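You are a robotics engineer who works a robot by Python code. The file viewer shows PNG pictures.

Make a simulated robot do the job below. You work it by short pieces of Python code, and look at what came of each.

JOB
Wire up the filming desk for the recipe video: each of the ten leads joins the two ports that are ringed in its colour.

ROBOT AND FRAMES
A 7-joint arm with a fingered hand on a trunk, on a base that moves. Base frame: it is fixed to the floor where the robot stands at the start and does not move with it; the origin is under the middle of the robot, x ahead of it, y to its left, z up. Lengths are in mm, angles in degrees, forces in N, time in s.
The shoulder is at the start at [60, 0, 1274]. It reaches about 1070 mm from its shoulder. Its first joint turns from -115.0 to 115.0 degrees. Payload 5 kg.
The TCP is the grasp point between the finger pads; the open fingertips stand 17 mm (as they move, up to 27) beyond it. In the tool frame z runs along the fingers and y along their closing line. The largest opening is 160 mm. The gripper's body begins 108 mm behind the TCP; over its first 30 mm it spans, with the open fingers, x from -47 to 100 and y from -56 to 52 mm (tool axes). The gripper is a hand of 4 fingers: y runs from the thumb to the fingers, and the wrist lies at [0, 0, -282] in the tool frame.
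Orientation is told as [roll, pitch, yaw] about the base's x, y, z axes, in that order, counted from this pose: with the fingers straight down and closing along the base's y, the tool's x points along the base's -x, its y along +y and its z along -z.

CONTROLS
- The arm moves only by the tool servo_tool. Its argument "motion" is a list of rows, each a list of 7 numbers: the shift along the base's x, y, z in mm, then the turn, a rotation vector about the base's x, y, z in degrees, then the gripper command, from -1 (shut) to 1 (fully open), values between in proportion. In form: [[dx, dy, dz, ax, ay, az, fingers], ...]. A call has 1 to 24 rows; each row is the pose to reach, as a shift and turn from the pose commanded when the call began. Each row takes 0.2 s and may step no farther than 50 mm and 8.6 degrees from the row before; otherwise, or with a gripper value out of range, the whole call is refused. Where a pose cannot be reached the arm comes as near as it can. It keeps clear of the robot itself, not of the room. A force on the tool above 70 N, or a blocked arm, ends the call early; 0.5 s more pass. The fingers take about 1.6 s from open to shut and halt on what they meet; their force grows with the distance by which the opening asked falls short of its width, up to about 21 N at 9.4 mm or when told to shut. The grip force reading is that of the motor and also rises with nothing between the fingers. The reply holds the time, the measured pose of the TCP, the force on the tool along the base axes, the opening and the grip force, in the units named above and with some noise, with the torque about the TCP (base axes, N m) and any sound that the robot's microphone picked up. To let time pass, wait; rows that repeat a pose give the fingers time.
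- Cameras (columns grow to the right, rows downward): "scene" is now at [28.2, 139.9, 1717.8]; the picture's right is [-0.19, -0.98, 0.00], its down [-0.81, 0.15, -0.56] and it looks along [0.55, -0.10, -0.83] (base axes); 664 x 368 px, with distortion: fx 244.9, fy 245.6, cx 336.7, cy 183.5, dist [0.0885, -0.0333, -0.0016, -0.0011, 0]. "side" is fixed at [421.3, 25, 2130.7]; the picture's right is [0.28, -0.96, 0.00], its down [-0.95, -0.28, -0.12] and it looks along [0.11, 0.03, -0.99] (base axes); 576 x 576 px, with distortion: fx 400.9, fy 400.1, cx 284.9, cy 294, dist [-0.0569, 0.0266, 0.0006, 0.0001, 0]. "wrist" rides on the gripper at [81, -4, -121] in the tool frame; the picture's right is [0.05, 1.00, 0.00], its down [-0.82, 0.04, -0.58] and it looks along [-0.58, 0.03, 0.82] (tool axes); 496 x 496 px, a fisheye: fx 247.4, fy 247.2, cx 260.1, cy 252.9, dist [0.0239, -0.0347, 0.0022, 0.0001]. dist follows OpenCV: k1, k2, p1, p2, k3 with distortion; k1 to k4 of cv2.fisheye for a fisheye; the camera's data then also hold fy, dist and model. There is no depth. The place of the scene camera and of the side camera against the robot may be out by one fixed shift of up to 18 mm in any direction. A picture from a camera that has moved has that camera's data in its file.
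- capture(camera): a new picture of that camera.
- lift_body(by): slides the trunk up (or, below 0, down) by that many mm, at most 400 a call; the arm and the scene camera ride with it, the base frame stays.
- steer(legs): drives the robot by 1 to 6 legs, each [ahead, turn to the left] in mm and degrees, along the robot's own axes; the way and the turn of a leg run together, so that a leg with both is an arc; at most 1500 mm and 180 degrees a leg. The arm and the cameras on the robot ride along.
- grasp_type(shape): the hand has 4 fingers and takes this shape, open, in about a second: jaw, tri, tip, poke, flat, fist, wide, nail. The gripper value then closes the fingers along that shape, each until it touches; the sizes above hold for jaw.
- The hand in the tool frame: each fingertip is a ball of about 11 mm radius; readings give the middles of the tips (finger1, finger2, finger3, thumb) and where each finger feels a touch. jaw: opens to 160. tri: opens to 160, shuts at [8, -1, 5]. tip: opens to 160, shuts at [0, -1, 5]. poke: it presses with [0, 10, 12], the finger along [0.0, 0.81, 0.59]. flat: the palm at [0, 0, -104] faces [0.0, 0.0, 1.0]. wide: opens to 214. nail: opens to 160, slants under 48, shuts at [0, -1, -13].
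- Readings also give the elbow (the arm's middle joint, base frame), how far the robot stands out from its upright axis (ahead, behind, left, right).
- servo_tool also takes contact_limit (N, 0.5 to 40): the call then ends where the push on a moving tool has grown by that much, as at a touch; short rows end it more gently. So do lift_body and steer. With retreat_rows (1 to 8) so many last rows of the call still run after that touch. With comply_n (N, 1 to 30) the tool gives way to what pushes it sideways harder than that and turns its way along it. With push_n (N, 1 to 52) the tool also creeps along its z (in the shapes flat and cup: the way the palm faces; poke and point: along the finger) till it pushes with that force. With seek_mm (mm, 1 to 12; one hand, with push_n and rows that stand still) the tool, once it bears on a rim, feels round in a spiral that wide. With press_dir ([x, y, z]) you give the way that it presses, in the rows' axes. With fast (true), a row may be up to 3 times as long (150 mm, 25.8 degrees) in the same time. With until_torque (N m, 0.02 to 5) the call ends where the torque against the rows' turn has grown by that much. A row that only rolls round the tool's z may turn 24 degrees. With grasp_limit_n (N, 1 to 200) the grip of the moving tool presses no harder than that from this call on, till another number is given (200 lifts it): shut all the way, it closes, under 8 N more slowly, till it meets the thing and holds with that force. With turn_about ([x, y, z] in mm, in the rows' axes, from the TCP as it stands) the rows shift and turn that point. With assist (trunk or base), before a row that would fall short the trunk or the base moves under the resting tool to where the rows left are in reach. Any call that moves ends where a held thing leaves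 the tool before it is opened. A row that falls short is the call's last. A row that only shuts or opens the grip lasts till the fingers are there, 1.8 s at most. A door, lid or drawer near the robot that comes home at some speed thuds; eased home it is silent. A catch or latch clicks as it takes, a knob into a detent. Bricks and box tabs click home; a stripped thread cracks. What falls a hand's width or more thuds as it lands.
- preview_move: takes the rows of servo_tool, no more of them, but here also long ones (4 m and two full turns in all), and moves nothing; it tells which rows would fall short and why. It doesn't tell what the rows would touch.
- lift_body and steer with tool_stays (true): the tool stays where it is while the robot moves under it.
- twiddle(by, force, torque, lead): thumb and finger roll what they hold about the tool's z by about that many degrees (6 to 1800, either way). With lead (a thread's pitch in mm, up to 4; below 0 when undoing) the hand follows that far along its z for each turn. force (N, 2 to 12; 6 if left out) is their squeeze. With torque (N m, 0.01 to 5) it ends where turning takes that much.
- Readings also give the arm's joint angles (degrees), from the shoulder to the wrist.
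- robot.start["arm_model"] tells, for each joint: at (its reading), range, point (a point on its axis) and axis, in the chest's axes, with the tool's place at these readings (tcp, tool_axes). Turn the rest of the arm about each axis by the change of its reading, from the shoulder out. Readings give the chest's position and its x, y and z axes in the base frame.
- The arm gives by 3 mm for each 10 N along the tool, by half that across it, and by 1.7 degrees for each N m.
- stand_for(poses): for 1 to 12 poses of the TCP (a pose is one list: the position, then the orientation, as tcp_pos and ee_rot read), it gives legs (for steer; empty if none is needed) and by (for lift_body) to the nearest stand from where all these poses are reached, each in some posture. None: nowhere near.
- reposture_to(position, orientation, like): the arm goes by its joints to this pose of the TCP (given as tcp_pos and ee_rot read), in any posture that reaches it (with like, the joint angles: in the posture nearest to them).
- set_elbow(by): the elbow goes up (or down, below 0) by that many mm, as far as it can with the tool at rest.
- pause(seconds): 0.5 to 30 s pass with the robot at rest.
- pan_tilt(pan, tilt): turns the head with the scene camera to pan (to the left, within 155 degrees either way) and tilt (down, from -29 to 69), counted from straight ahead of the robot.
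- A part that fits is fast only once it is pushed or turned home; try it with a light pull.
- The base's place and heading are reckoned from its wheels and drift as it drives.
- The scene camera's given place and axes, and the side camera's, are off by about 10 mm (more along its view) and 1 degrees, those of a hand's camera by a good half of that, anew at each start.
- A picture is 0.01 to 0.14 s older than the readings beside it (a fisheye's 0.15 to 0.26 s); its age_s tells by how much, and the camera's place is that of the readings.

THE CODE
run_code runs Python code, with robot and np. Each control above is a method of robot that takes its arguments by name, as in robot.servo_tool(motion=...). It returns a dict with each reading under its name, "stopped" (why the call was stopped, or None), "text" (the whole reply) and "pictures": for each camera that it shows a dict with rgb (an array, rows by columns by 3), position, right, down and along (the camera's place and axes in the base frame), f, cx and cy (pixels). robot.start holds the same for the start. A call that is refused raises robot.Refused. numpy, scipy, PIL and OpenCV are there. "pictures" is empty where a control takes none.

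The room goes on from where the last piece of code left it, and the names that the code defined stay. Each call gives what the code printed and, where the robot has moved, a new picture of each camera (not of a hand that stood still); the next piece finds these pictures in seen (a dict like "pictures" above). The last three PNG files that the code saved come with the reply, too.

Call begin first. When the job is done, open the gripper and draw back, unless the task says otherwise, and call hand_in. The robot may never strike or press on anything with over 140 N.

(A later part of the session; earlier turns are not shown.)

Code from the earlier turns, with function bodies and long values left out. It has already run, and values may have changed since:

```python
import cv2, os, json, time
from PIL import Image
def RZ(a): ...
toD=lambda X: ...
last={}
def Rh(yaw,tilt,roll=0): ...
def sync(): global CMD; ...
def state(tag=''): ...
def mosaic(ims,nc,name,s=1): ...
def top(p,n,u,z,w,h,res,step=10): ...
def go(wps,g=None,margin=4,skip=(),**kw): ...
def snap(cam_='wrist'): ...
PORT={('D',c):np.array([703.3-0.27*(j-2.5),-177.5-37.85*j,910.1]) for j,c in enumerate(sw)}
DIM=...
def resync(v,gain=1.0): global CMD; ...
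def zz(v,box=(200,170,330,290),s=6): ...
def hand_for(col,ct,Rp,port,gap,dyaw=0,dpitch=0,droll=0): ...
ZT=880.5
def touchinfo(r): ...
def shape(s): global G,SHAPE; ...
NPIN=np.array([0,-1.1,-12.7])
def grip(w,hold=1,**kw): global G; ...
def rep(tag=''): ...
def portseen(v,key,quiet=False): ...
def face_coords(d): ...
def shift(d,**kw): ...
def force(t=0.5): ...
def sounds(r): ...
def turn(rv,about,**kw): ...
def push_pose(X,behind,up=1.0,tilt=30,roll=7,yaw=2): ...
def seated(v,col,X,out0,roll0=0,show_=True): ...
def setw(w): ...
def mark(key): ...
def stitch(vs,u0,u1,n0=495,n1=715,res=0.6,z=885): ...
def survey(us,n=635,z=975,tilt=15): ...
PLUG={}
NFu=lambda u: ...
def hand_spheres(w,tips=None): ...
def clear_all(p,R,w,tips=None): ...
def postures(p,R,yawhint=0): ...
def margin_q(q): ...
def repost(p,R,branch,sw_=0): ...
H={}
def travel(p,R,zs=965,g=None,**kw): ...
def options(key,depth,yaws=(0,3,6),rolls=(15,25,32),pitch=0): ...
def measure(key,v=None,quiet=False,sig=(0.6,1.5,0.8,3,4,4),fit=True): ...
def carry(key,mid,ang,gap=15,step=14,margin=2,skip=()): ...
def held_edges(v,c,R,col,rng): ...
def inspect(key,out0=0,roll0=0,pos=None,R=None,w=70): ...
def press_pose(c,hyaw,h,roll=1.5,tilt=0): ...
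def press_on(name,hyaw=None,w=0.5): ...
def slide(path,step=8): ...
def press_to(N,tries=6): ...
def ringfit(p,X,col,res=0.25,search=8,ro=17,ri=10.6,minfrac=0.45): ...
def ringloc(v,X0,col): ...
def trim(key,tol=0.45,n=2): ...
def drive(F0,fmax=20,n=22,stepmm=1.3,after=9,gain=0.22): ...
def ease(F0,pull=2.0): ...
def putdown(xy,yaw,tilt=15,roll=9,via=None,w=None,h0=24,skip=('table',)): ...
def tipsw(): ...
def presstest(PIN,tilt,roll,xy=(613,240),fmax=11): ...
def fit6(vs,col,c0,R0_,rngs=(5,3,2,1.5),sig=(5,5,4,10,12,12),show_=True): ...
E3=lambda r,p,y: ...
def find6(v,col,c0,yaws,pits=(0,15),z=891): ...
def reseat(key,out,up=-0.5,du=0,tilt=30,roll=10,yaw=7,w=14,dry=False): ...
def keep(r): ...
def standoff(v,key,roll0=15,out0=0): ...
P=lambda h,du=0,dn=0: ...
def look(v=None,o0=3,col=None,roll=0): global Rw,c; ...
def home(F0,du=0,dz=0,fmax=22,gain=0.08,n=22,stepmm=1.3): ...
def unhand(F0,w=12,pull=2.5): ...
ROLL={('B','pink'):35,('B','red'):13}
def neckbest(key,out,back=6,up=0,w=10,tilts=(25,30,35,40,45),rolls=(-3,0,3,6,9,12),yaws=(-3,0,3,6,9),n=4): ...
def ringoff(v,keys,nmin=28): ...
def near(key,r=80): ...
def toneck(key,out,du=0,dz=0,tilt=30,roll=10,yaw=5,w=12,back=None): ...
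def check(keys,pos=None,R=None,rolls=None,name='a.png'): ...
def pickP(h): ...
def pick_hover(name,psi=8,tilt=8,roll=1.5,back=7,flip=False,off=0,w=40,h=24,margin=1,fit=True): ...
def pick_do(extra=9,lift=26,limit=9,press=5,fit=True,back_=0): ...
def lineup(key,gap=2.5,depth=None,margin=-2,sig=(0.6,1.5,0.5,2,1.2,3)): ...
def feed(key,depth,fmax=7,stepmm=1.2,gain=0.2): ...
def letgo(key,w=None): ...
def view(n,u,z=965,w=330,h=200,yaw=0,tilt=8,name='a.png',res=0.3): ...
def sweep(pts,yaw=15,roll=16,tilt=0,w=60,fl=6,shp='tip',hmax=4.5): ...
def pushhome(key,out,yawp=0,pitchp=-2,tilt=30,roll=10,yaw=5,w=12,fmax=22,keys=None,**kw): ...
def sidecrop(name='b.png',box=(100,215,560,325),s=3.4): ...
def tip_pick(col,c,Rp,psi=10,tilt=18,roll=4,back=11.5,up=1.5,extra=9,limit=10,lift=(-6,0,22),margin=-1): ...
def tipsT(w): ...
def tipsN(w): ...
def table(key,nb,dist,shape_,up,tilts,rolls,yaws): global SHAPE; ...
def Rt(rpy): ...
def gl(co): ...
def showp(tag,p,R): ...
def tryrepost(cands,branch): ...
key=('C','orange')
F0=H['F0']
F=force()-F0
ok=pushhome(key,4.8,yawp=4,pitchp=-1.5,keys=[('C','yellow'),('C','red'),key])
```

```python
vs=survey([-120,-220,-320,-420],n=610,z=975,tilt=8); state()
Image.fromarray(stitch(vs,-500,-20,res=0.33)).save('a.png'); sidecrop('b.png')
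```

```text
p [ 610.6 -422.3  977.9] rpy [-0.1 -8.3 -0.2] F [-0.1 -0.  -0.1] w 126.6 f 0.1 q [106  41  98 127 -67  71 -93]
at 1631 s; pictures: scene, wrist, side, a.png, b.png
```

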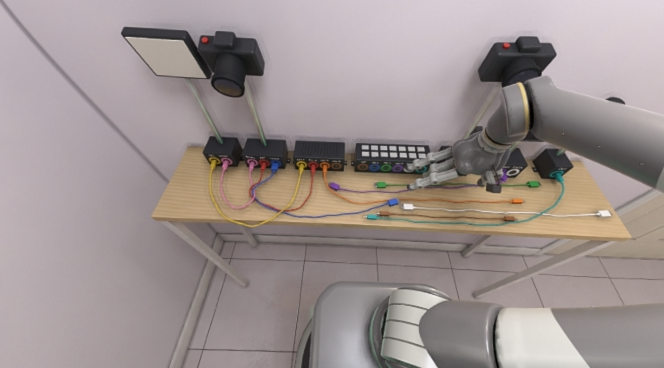

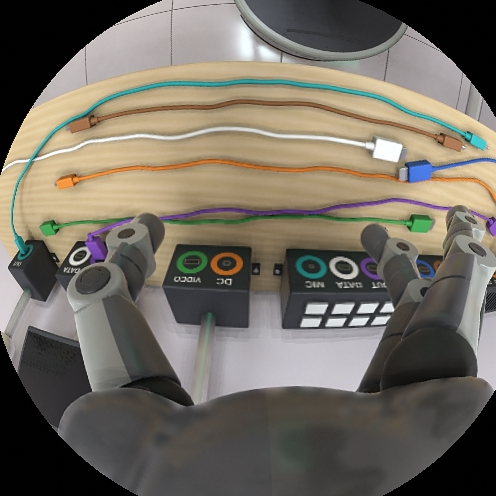

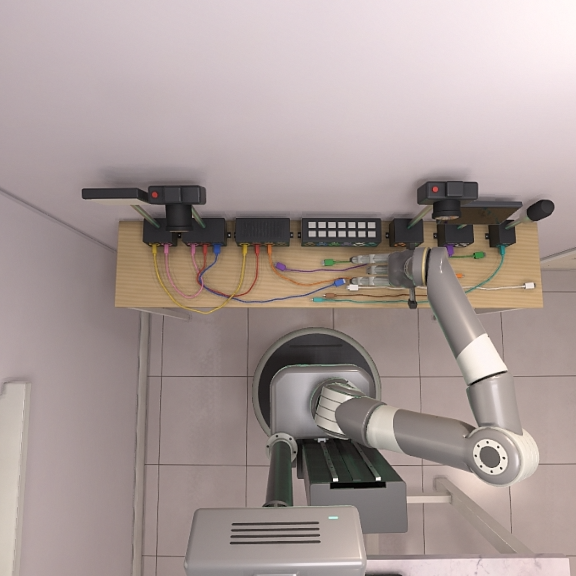

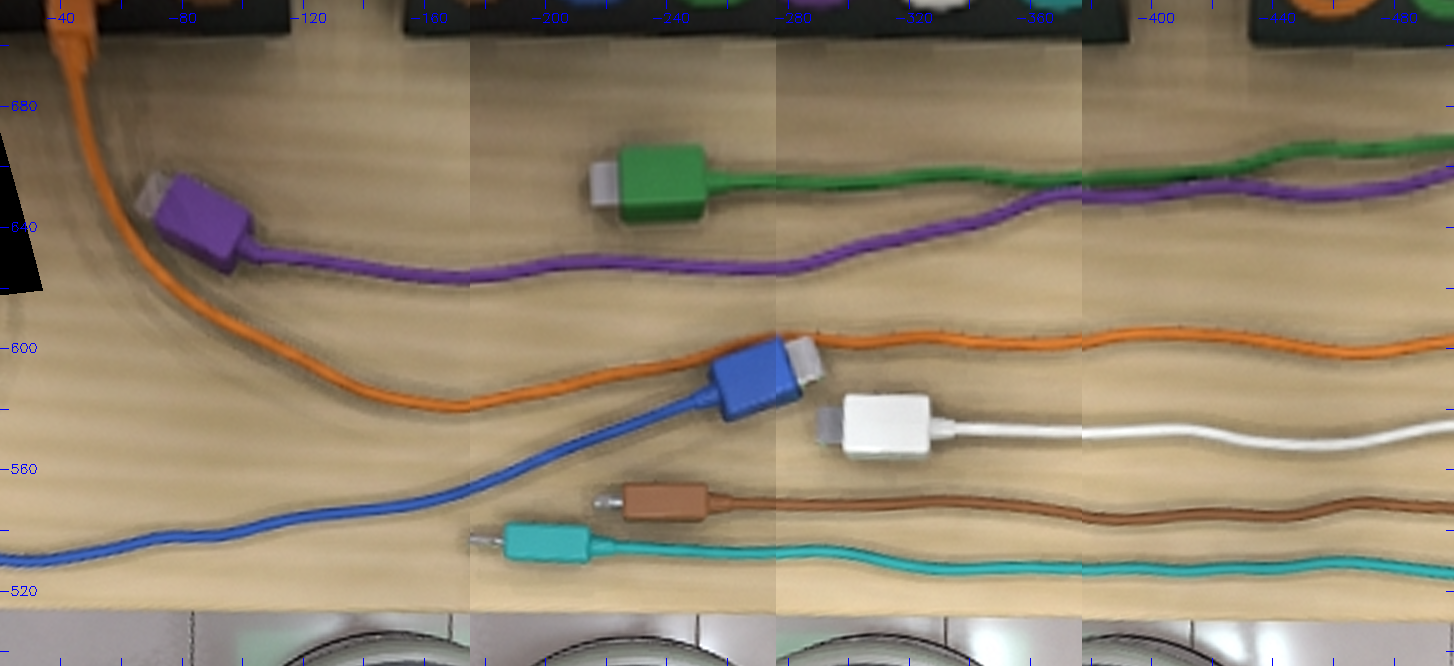

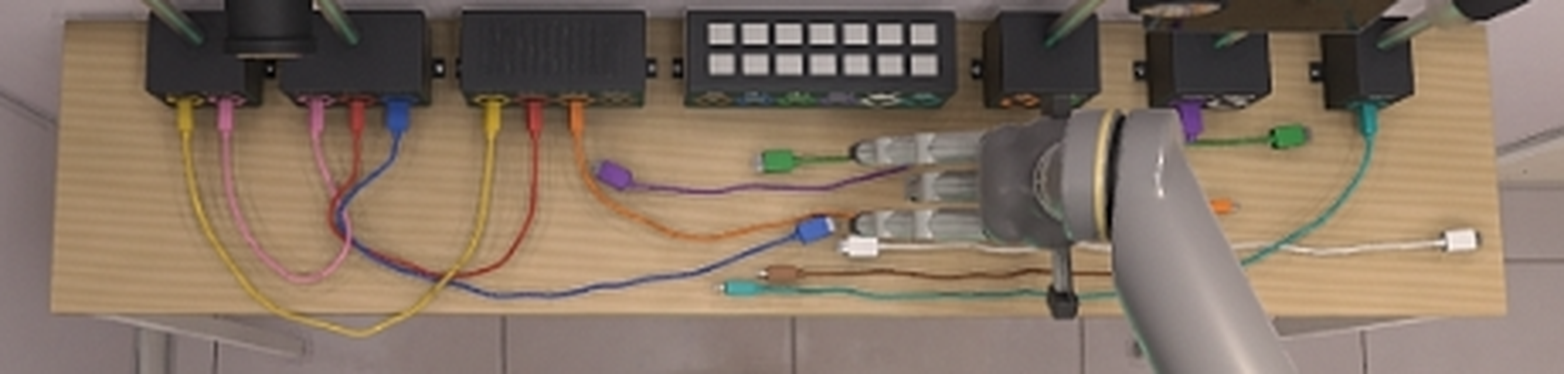

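```python
go([((590,-250,985),Rh(15,4,8))],margin=3)
v0,v1=sweep([(529,-140),(573,-135),(575,-105)])
v=view(590,-185,w=330,h=200)
```

```text
thumb down at 2.7
   th at [-0.2, -47.5, 17.8] rel [-0.3 -4.5 14. ] world [ 530.  -138.9  881. ]
swept p [564.1 -66.7 911. ] rpy [15.9  0.  15.2] F [ 0.1 -0.6  1.1] w 59.8 f 0.1 q [ 58  40  87 134 -49  53 -67]
at 1651 s; pictures: scene, wrist, side, a.png
```

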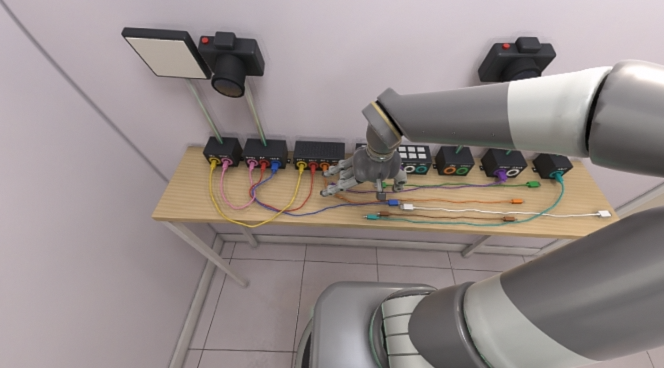

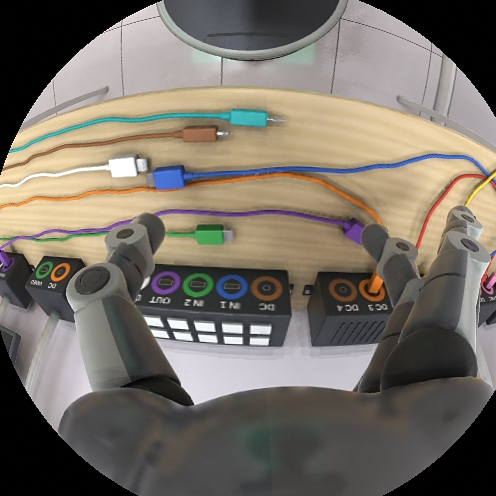

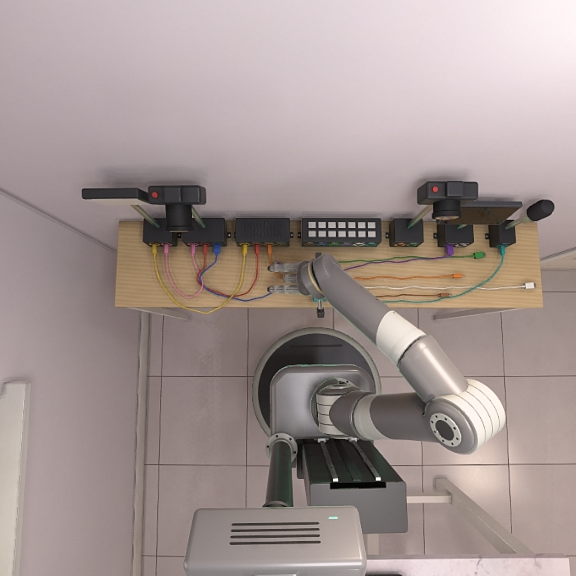

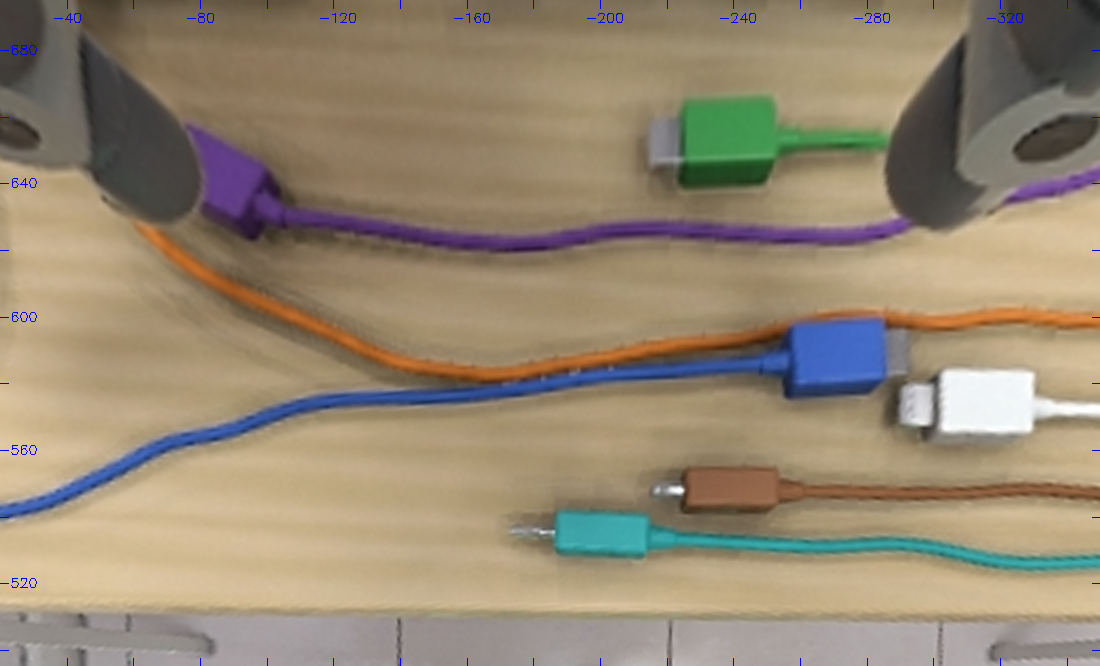

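```python
PLUG['brown L']=(np.array([547.5,-239,886.3]),90.)
ov=press_on('brown L',hyaw=0); press_to(2.5); v=snap(); mosaic([cv2.resize(ov,(500,500)),cv2.resize(zz(v,(190,160,330,300),4),(500,500))],2,'a.png'); rep()
```

```text
brown lying at [ 550.9 -240.1  886.4] yaw 107.5 cover 0.56 n 23 med 1.72
pressed p [ 552.2 -237.1  890.6] rpy [ 1.7 -0.1 -0.3] F [0.3 0.7 1.7] w 0.1 f 1.7 q [ 81  35  91 141 -62  58 -60]
F [-0.21  0.16  3.05]
   th at [-0.2, -8.3, -7.1] rel [-0.5  4.4  7.4] world [ 552.5 -247.   896.8]
 p [ 552.3 -238.5  889.9] rpy [ 1.6 -0.1 -0.3] F [-0.1 -0.   2.8] w 0.1 f 2.2 q [ 82  35  91 141 -62  58 -61]
   tips [[30.2, 116.3, -7.0], [0.6, 7.1, -11.4], [-29.8, 115.0, -7.2], [0.3, -12.7, -14.5]]
   th at [0.0, -7.9, -7.6] rel [-0.3  4.8  6.9] world [ 552.3 -246.6  897.3]
at 1662 s; pictures: scene, wrist, side, a.png
```

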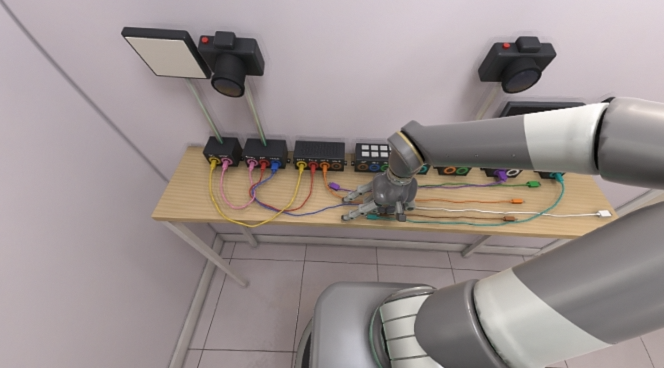

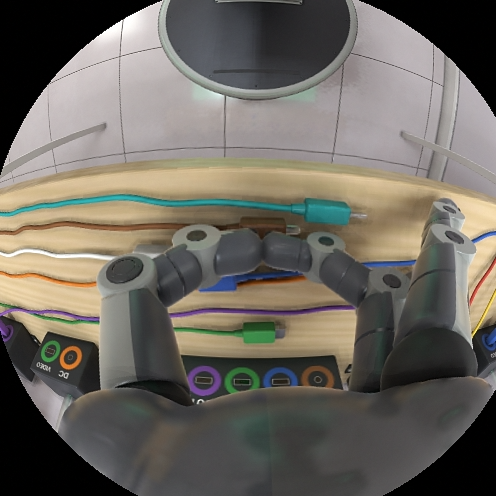

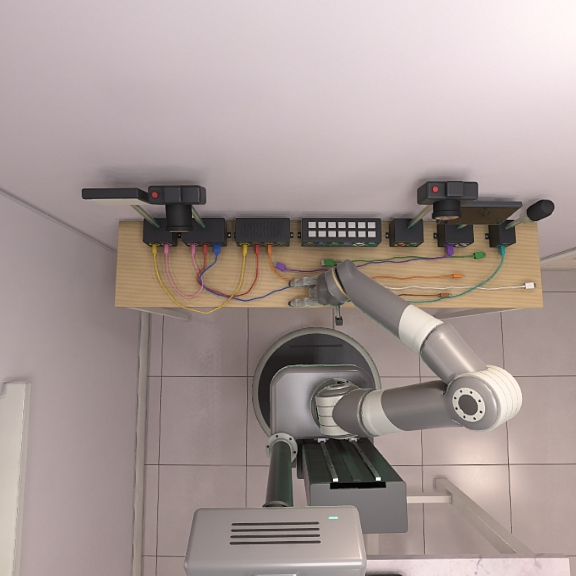

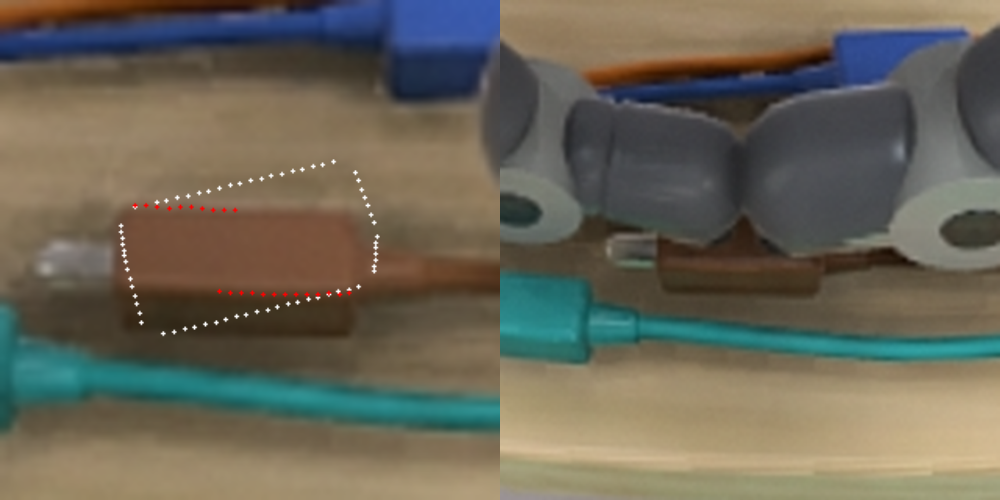

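```python
slide([(555,-222,0),(556,-200,0)],step=6); v=snap(); print(force().round(1)); mosaic([zz(v,(170,160,350,300),5)],1,'a.png')
```

```text
slid p [ 555.7 -198.2  888.7] rpy [ 1.4 -0.1  0.2] F [ 0.9 -0.1  0. ] w 0.1 f 1.8 q [ 73  34  89 140 -61  56 -55]
[-0.   0.3 -0.1]
at 1665 s; pictures: scene, wrist, side, a.png
```

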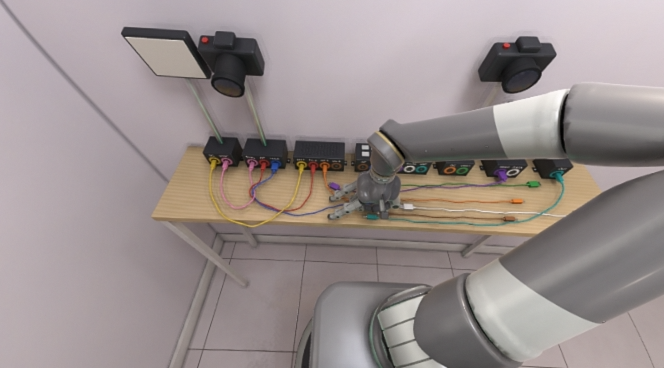

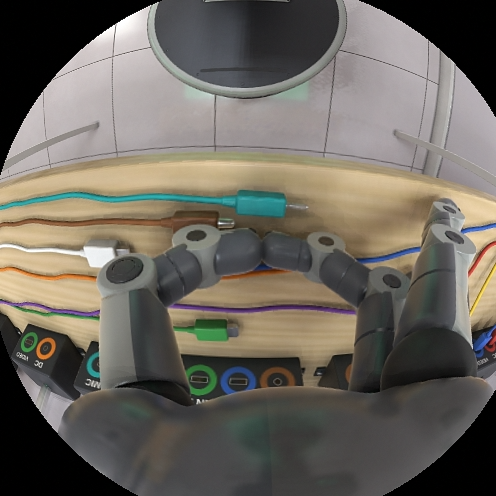

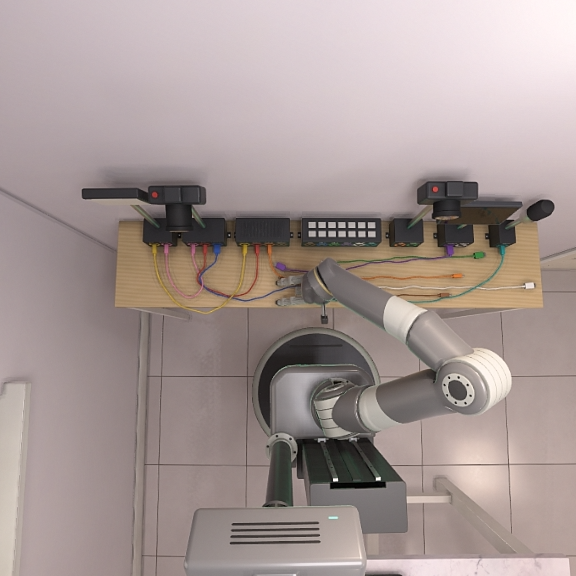

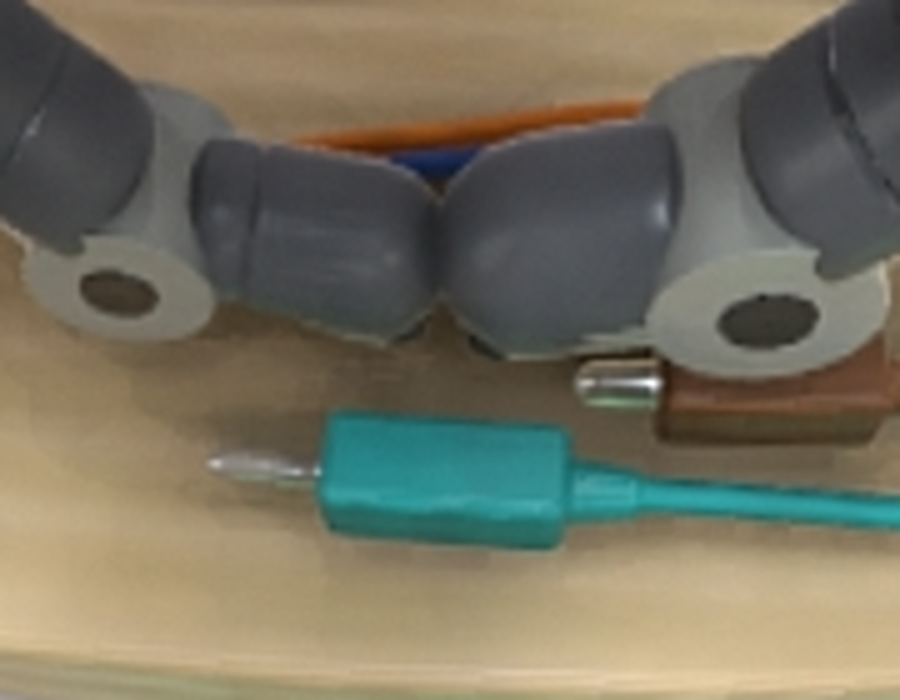

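```python
shift([0,0,40],step=10); setw(40); PLUG['brown L']=(np.array([547.5,-239,886.3]),90.)
go([((560,-225,960),Rh(45,4,2))],margin=2)
v,ov=pick_hover('brown L',psi=0,tilt=4,roll=3,back=-1,w=34); mosaic([ov],1,'a.png'); Image.fromarray(top(v,555,-240,886,110,90,0.15,10)).save('b.png')
```

```text
brown lying at [ 546.9 -239.8  886.4] yaw 89.8 cover 0.84 n 35 med 0.21
hover p [ 546.7 -235.1  904.1] rpy [ 2.8 -4.3 90.1] F [-0.3 -0.1  0.5] w 34.4 f 0.1 q [  82   52   97  139  -75   76 -150]
{}
at 1672 s; pictures: scene, wrist, side, a.png, b.png
```

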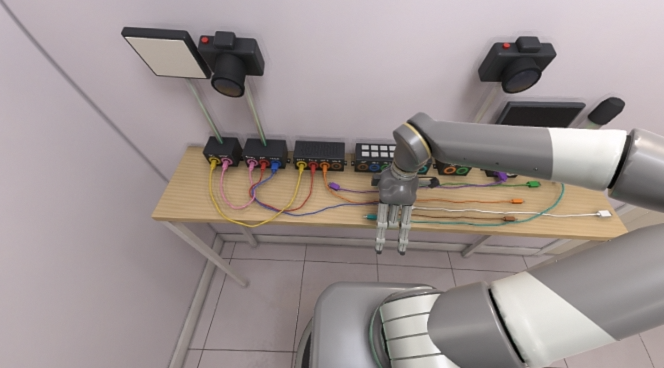

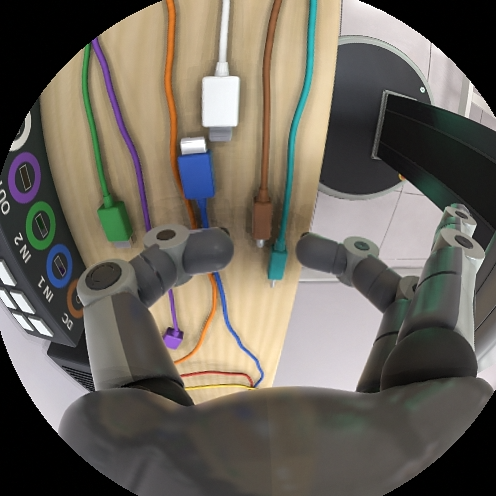

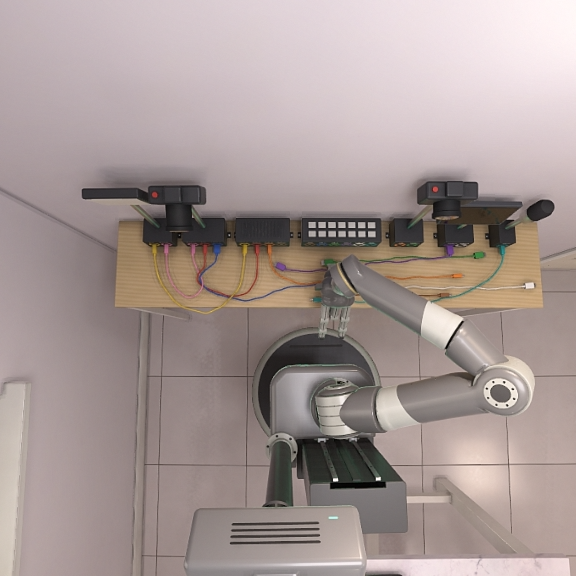

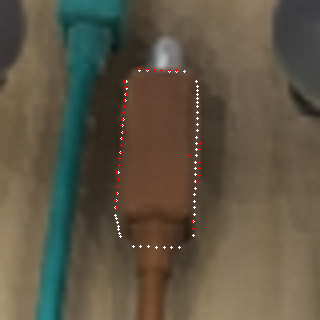

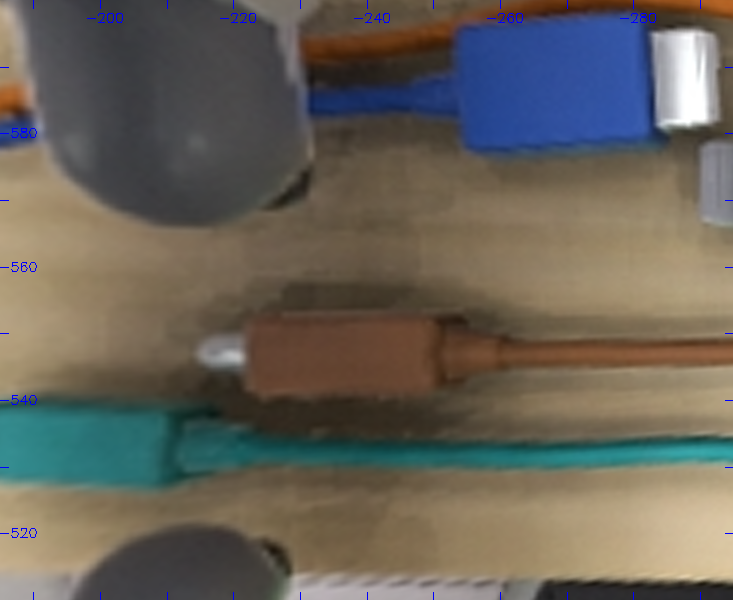

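```python
def shallow(extra=8,h=4.0,limit=6,lift=6):
    col=H['col']; c,yaw=PLUG[H['name']]; setw(DIM[col][1]+extra); go([pickP(13)],margin=None); v=snap(); resync(v,.6)
    r=go([pickP(h-0.5)],step=1.5,margin=None,contact_limit=1.5,quiet=True); F=force(); touchinfo(last)
    if F[2]>0.7: shift([0,0,0.5+0.35*F[2]])
    v0=snap(); m=v0['tcp']+v0['R']@NPIN; print('pinch height',round(m[2]-ZT,1),'off',(RZ(yaw).T@(m-c)).round(1),F.round(1))
    grip(0,hold=2,grasp_limit_n=limit); rep('shut'); shift([0,0,lift],step=3); v1=snap(); rep('up')
    return [cv2.resize(zz(x,(200,190,320,310),4),(648,648)) for x in (v0,v1)]
H['back']=2; ims=shallow(); mosaic(ims,2,'a.png')
```

```text
th at [6.2, -38.8, -6.9] rel [  6.1 -16.    6.9] world [ 584.1 -247.2  886.3]
pinch height 14.7 off [-1.3 -0.4  8.8] [-0.2  0.   0.6]
shut p [ 544.8 -240.5  881.6] rpy [ 3.1 -4.  89.6] F [-0.1 -0.   1.2] w 7.6 f 5.7 q [  80   53   93  140  -77   74 -148]
   tips [[29.8, 104.9, -0.3], [1.1, 13.2, -11.4], [-29.2, 103.5, 0.8], [0.2, -16.4, -13.8]]
   f2 at [0.0, 4.5, -9.2] rel [-1.1 -8.7  2.2] world [ 540.8 -241.1  891. ]
   th at [0.4, -7.1, -10.3] rel [0.2 9.3 3.5] world [ 552.4 -241.7  891.4]
up p [ 545.4 -240.6  887.6] rpy [ 3.2 -4.1 89.7] F [-0.3 -0.1  0.4] w 6.6 f 6.2 q [  81   53   94  140  -77   74 -148]
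   tips [[29.9, 97.1, 4.8], [1.1, 13.2, -11.4], [-29.7, 106.4, -1.3], [0.2, -16.4, -13.8]]
   f2 at [0.2, 5.1, -9.0] rel [-0.9 -8.1  2.4] world [ 540.8 -241.4  896.8]
   th at [-0.2, -6.9, -9.5] rel [-0.4  9.5  4.3] world [ 552.8 -241.1  896.7]
at 1681 s; pictures: scene, wrist, side, a.png
```

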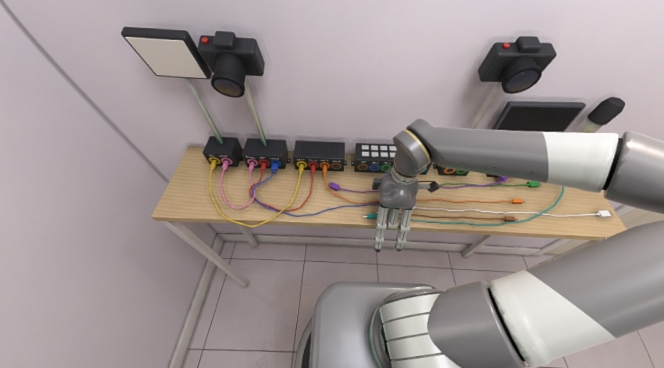

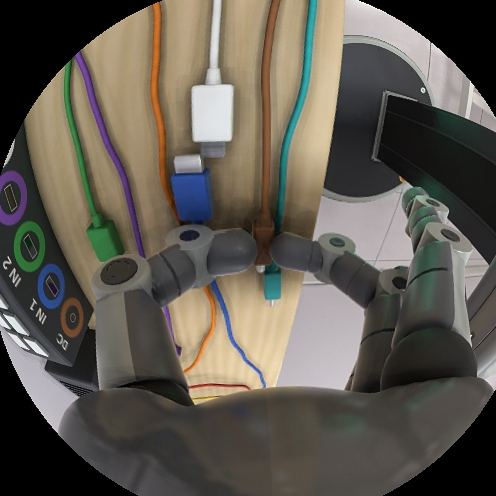

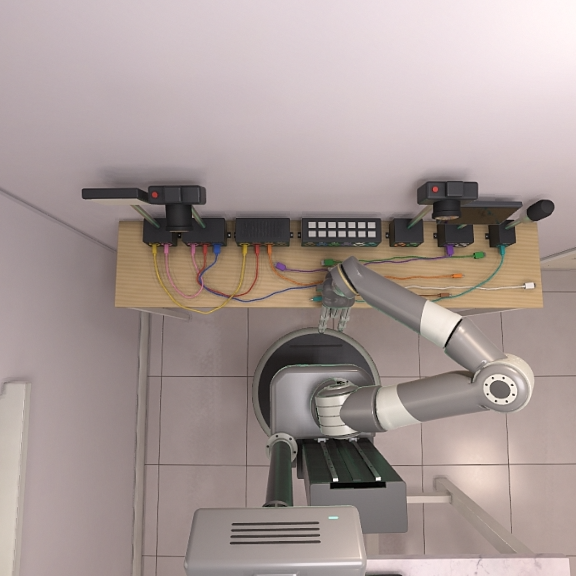

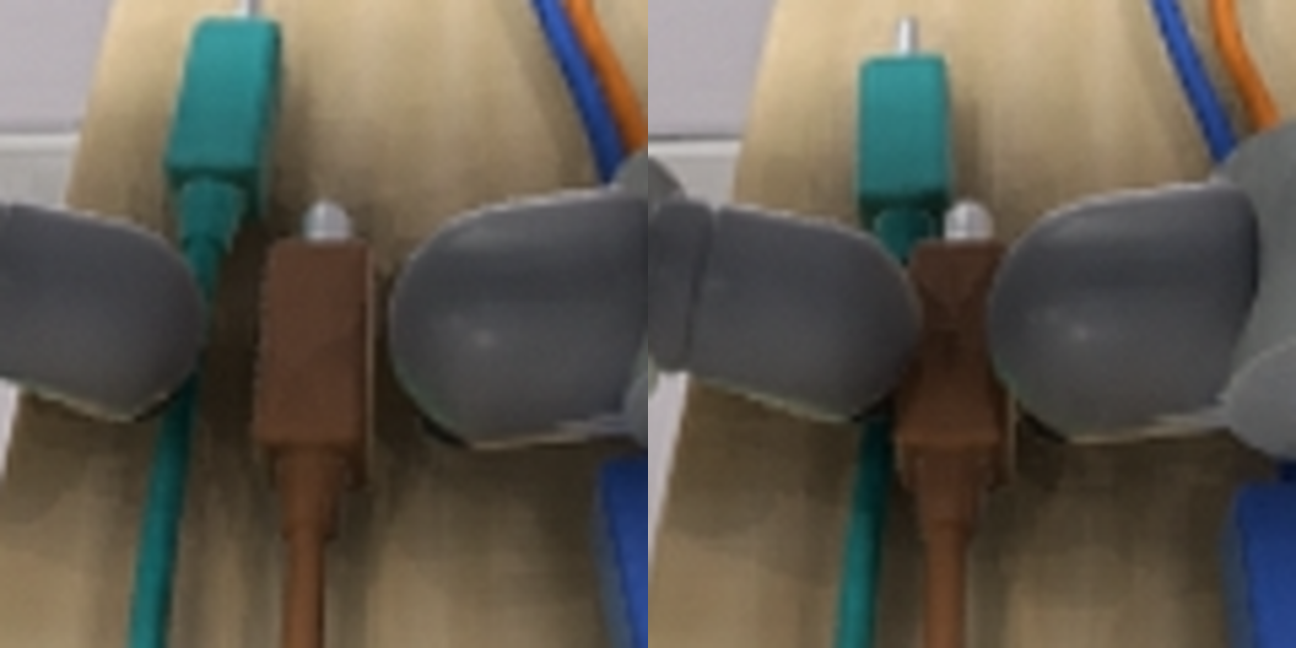

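```python
go([((549,-236,905),Rh(90,4,3))],step=5,margin=None,check=False); v1=snap(); rep()
r=go([((553,-170,905),Rh(90,4,3)),((545,-125,900),Rh(85,4,3))],step=8,margin=0,contact_limit=2.5); rep(); v=snap(); resync(v,.7)
mosaic([zz(x,(170,130,350,310),3) for x in (v1,v)],2,'a.png'); sidecrop('b.png')
```

```text
p [ 549.3 -236.2  903.4] rpy [ 3.2 -4.1 89.7] F [ 0.1 -0.7 -0.2] w 6.5 f 5.6 q [  81   52   96  139  -75   76 -150]
   tips [[29.9, 97.1, 4.8], [1.1, 13.2, -11.4], [-29.7, 106.4, -1.3], [0.2, -16.4, -13.8]]
   f2 at [0.0, 5.3, -8.7] rel [-1.1 -7.9  2.7] world [ 544.5 -236.8  912.4]
   th at [-0.1, -6.6, -10.5] rel [-0.3  9.8  3.3] world [ 556.4 -236.8  913.5]
 p [ 543.3 -125.2  899.4] rpy [ 3.3 -4.2 85. ] F [-0.6  0.1 -1.1] w 6.5 f 5.8 q [  61   50   94  138  -74   71 -126]
   tips [[29.9, 97.1, 4.8], [1.1, 13.2, -11.4], [-29.7, 106.4, -1.3], [0.2, -16.4, -13.8]]
   f2 at [0.1, 5.8, -9.3] rel [-1.  -7.4  2.1] world [ 538.  -125.5  909. ]
   th at [0.0, -7.1, -9.8] rel [-0.2  9.3  4. ] world [ 550.9 -126.5  908.7]
at 1688 s; pictures: scene, wrist, side, a.png, b.png
```

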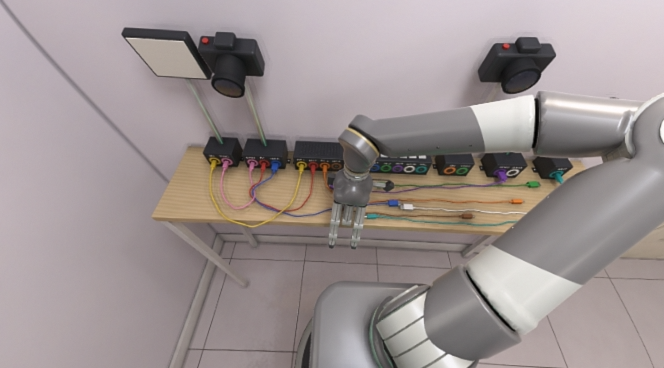

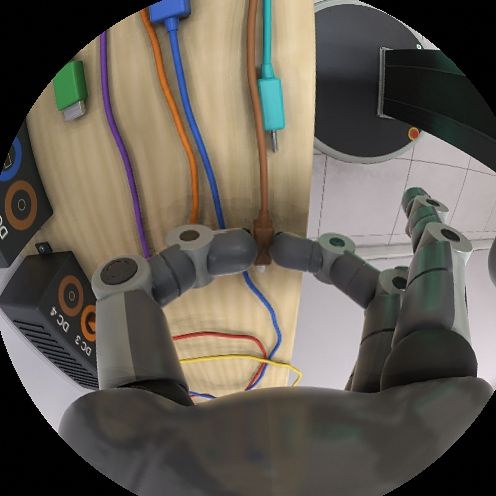

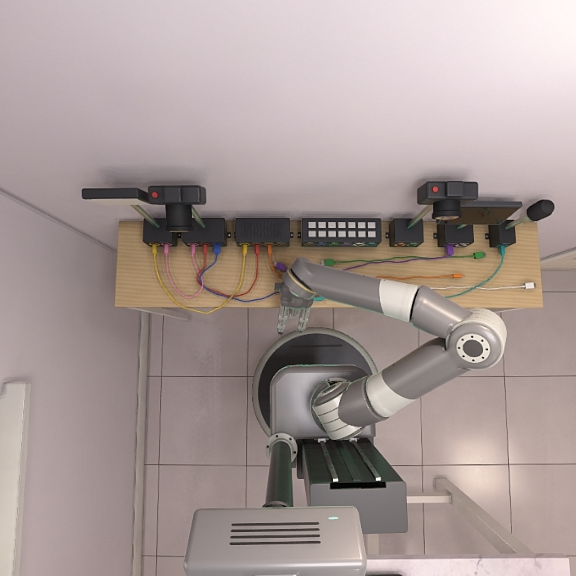

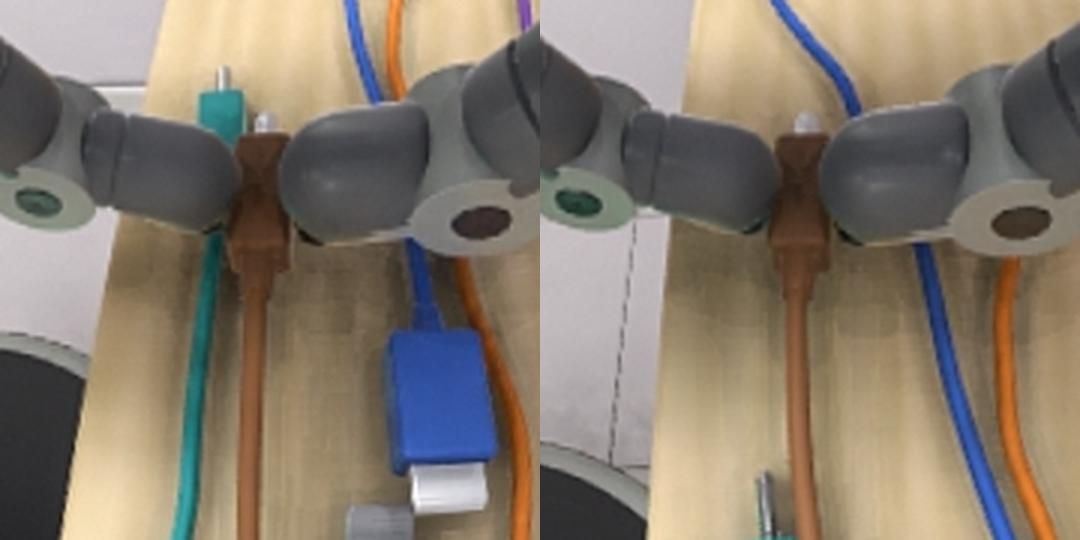

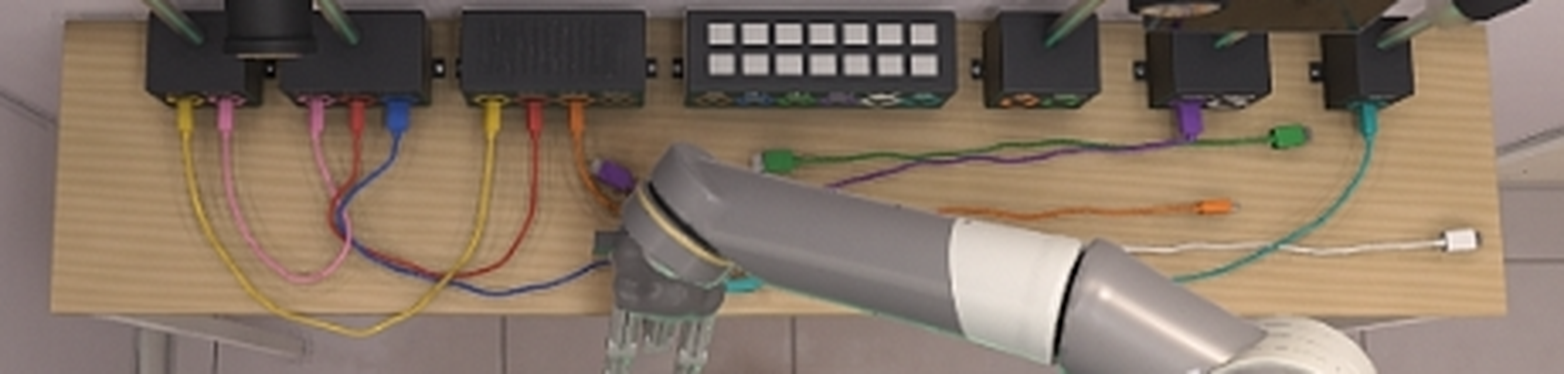

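```python
shift([-3,0,-10],step=4); r=shift([0,0,-10],step=1.5,contact_limit=1.5); touchinfo(r); grip(20,hold=1); sync(); shift([0,0,20],step=6)
PLUG['brown L']=(np.array([541.5,-124,886.3]),85.)
v,ov=pick_hover('brown L',psi=12,tilt=8,roll=1.5,back=8.5,w=34); mosaic([ov],1,'a.png'); Image.fromarray(top(v,550,-135,886,110,90,0.15,10)).save('b.png')
```

```text
f2 at [-0.1, 4.8, -8.9] rel [-1.2 -8.4  2.5] world [ 537.5 -125.9  891.9]
   th at [0.1, -6.9, -9.6] rel [-0.1  9.5  4.2] world [ 549.2 -127.1  892. ]
brown lying at [ 542.9 -124.2  886.4] yaw 87.3 cover 0.75 n 17 med 0.21
hover p [ 539.  -128.8  903. ] rpy [ 1.3 -7.8 97. ] F [0.2 0.2 0.1] w 32.2 f 0.0 q [  66   53   97  140  -74   71 -138]
{}
at 1695 s; pictures: scene, wrist, side, a.png, b.png
```

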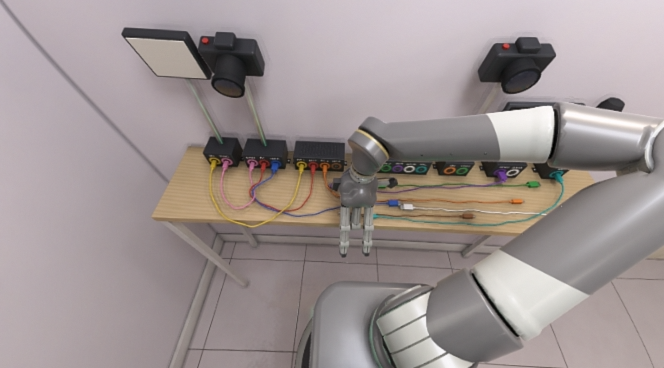

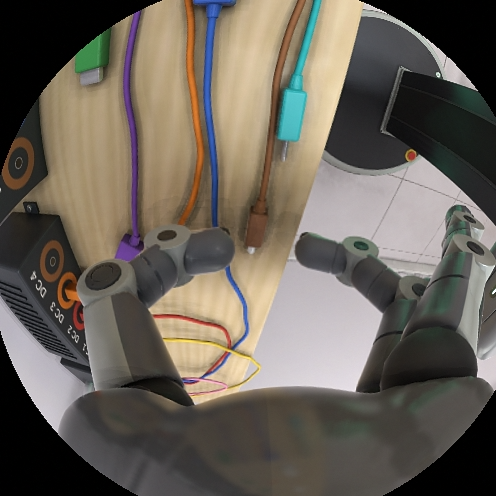

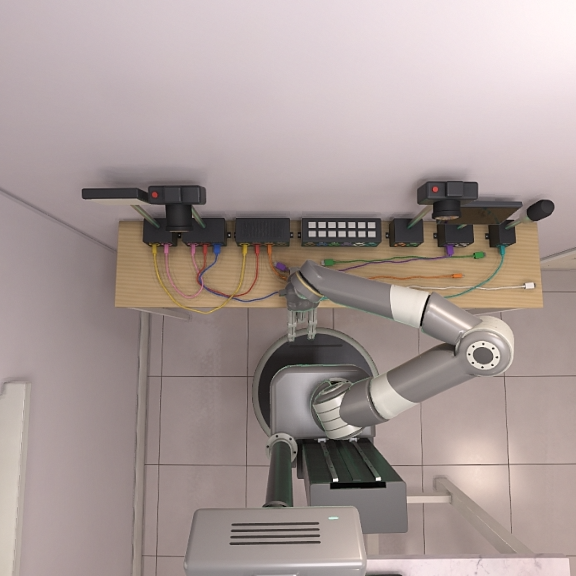

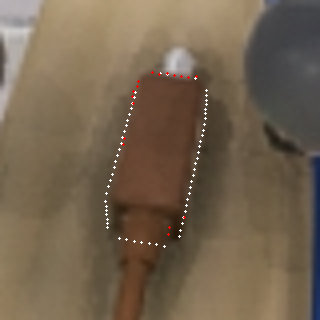

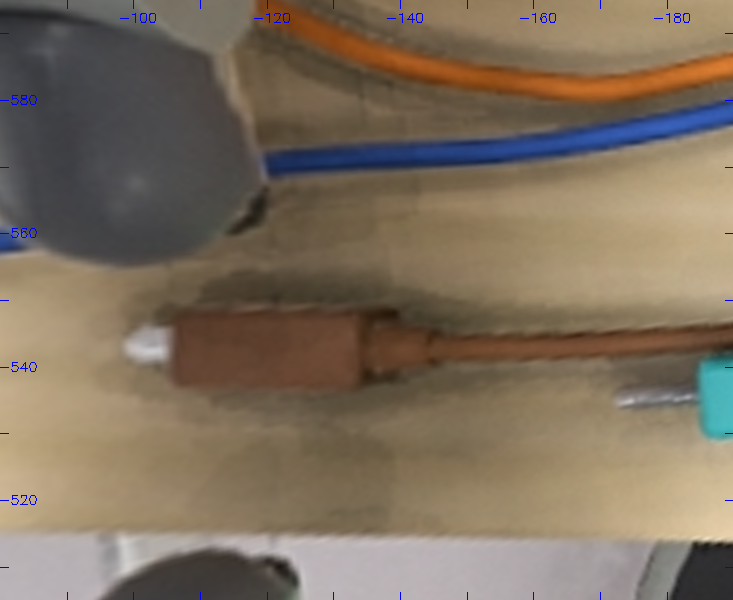

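```python
H['psi']=10
ims=pick_do(extra=7.5,lift=30); mosaic(ims,len(ims),'a.png'); rep()
key=('C','brown'); options(key,5,yaws=(0,3),rolls=(27,31),pitch=-3)
```

```text
down: pinch height 12.9 off [-9.9 -0.6  7.1]
lifted p [ 541.9 -131.7  908.6] rpy [ 1.3 -8.2 97.5] F [-0.   0.  -0.5] w 6.1 f 8.7 q [  66   53   97  139  -73   71 -140]
brown held: d [-1.1  0.4 -0.6  2.8  2.   1.6] n 44 3 med 0.18 rpy [ 2.9  1.8 93.8] pinch [-7.4 -0.4  6.3]
skew 3.9
 p [ 541.9 -131.7  908.6] rpy [ 1.3 -8.2 97.5] F [-0.   0.  -0.5] w 6.1 f 8.7 q [  66   53   97  139  -73   71 -140]
   tips [[29.9, 94.9, 4.4], [0.1, 12.1, -12.4], [-30.2, 105.0, 0.5], [-0.1, -18.3, -13.9]]
   f2 at [0.6, 4.5, -10.7] rel [ 0.5 -7.6  1.7] world [ 537.9 -134.4  919.2]
   th at [0.0, -8.3, -10.8] rel [ 0.1 10.   3.1] world [ 550.5 -132.1  919.1]
roll 27 yaw 0 [ 26. -14.  -1.] {('f3', 'C'): -1.8, ('f2', 'pCorange'): 6.9, ('th', 'table'): 10.1, ('f2', 'rCorange'): 10.6}
roll 27 yaw 3 [ 26. -14.   2.] {('f3', 'C'): 1.0, ('f2', 'pCorange'): 8.3, ('th', 'D'): 8.6, ('th', 'table'): 10.1, ('th', 'C'): 11.3}
roll 31 yaw 0 [ 30. -14.  -2.] {('f3', 'C'): 4.9, ('th', 'table'): 7.3, ('f2', 'pCorange'): 8.8}
roll 31 yaw 3 [ 30. -14.   1.] {('f3', 'C'): 6.6, ('th', 'table'): 7.3, ('th', 'D'): 8.3, ('f2', 'pCorange'): 10.2, ('th', 'C'): 11.2}
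at 1705 s; pictures: scene, wrist, side, a.png
```

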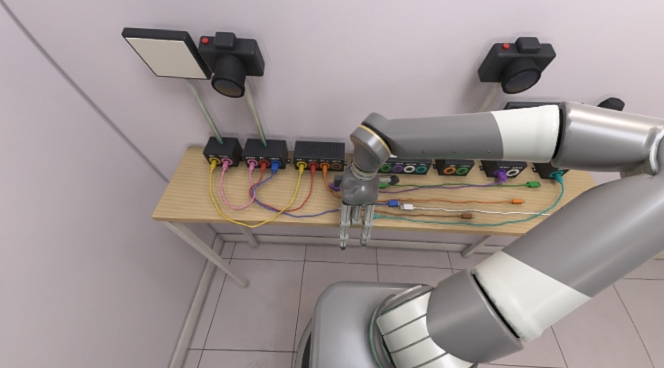

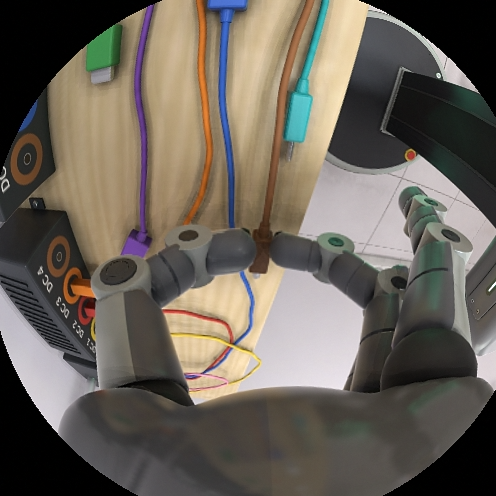

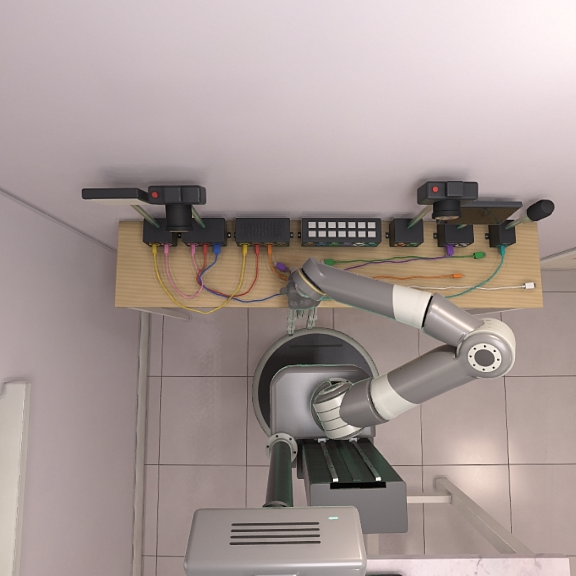

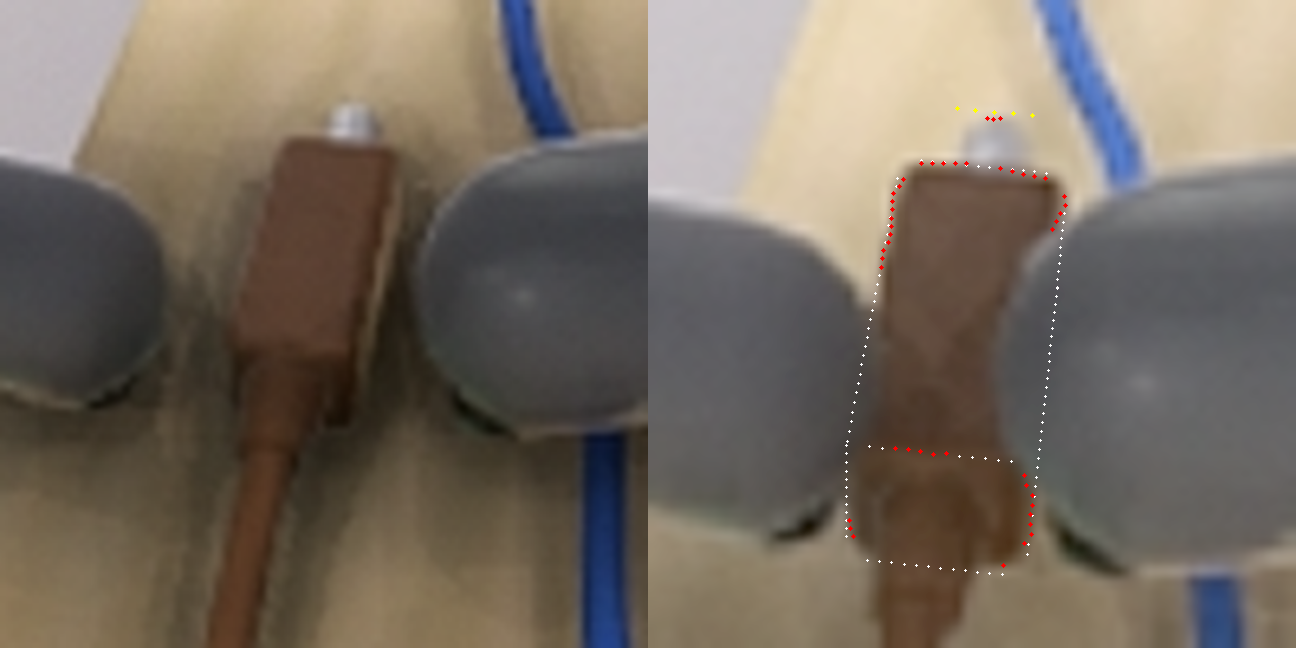

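```python
ang=dict(dyaw=2,dpitch=-3,droll=31); H['ang']=ang; H['X']=PORT[key].copy()
for gap in (14,10,6):
    p,R=hand_for('brown',H['ct'],H['Rp'],PORT[key],gap,**ang); print(gap,clear_all(p,R,6.2))
p,R=hand_for('brown',H['ct'],H['Rp'],PORT[key],9,**ang)
go([((550,-110,940),Rh(85,8,4)),((600,-85,955),Rh(45,8,10)),((645,-85,950),Rh(15,10,22)),(p+[-8,0,25],R),(p,R)],step=9,astep=4,margin=0.5,contact_limit=3); state('pre')
v,X,e,im=measure(key); resync(v,.7); mosaic([im],1,'a.png'); sidecrop()
```

```text
14 {('th', 'loosepurple'): 3.5, ('th', 'table'): 7.3}
10 {('th', 'loosepurple'): 5.2, ('th', 'table'): 7.3}
6 {('th', 'table'): 7.3, ('th', 'loosepurple'): 7.6}
pre p [668.7 -82.3 903.6] rpy [ 30.1 -13.4  -0.1] F [-1.2  0.2 -0.1] w 6.1 f 9.4 q [ 66  51  82 133 -59  32 -53]
brown held: d [ 0.   1.3 -0.   2.   1.3 -3.1] n 31 0 med 0.27 rpy [33.4 -0.1 -0.5] pinch [-7.4 -1.1  6.3]
ring [704.9 -89.1 910.5] Xr [704.3 -89.4 910.9] n 43
tip-port [-9.1  2.5 -1.3]
at 1714 s; pictures: scene, wrist, side, a.png, b.png
```

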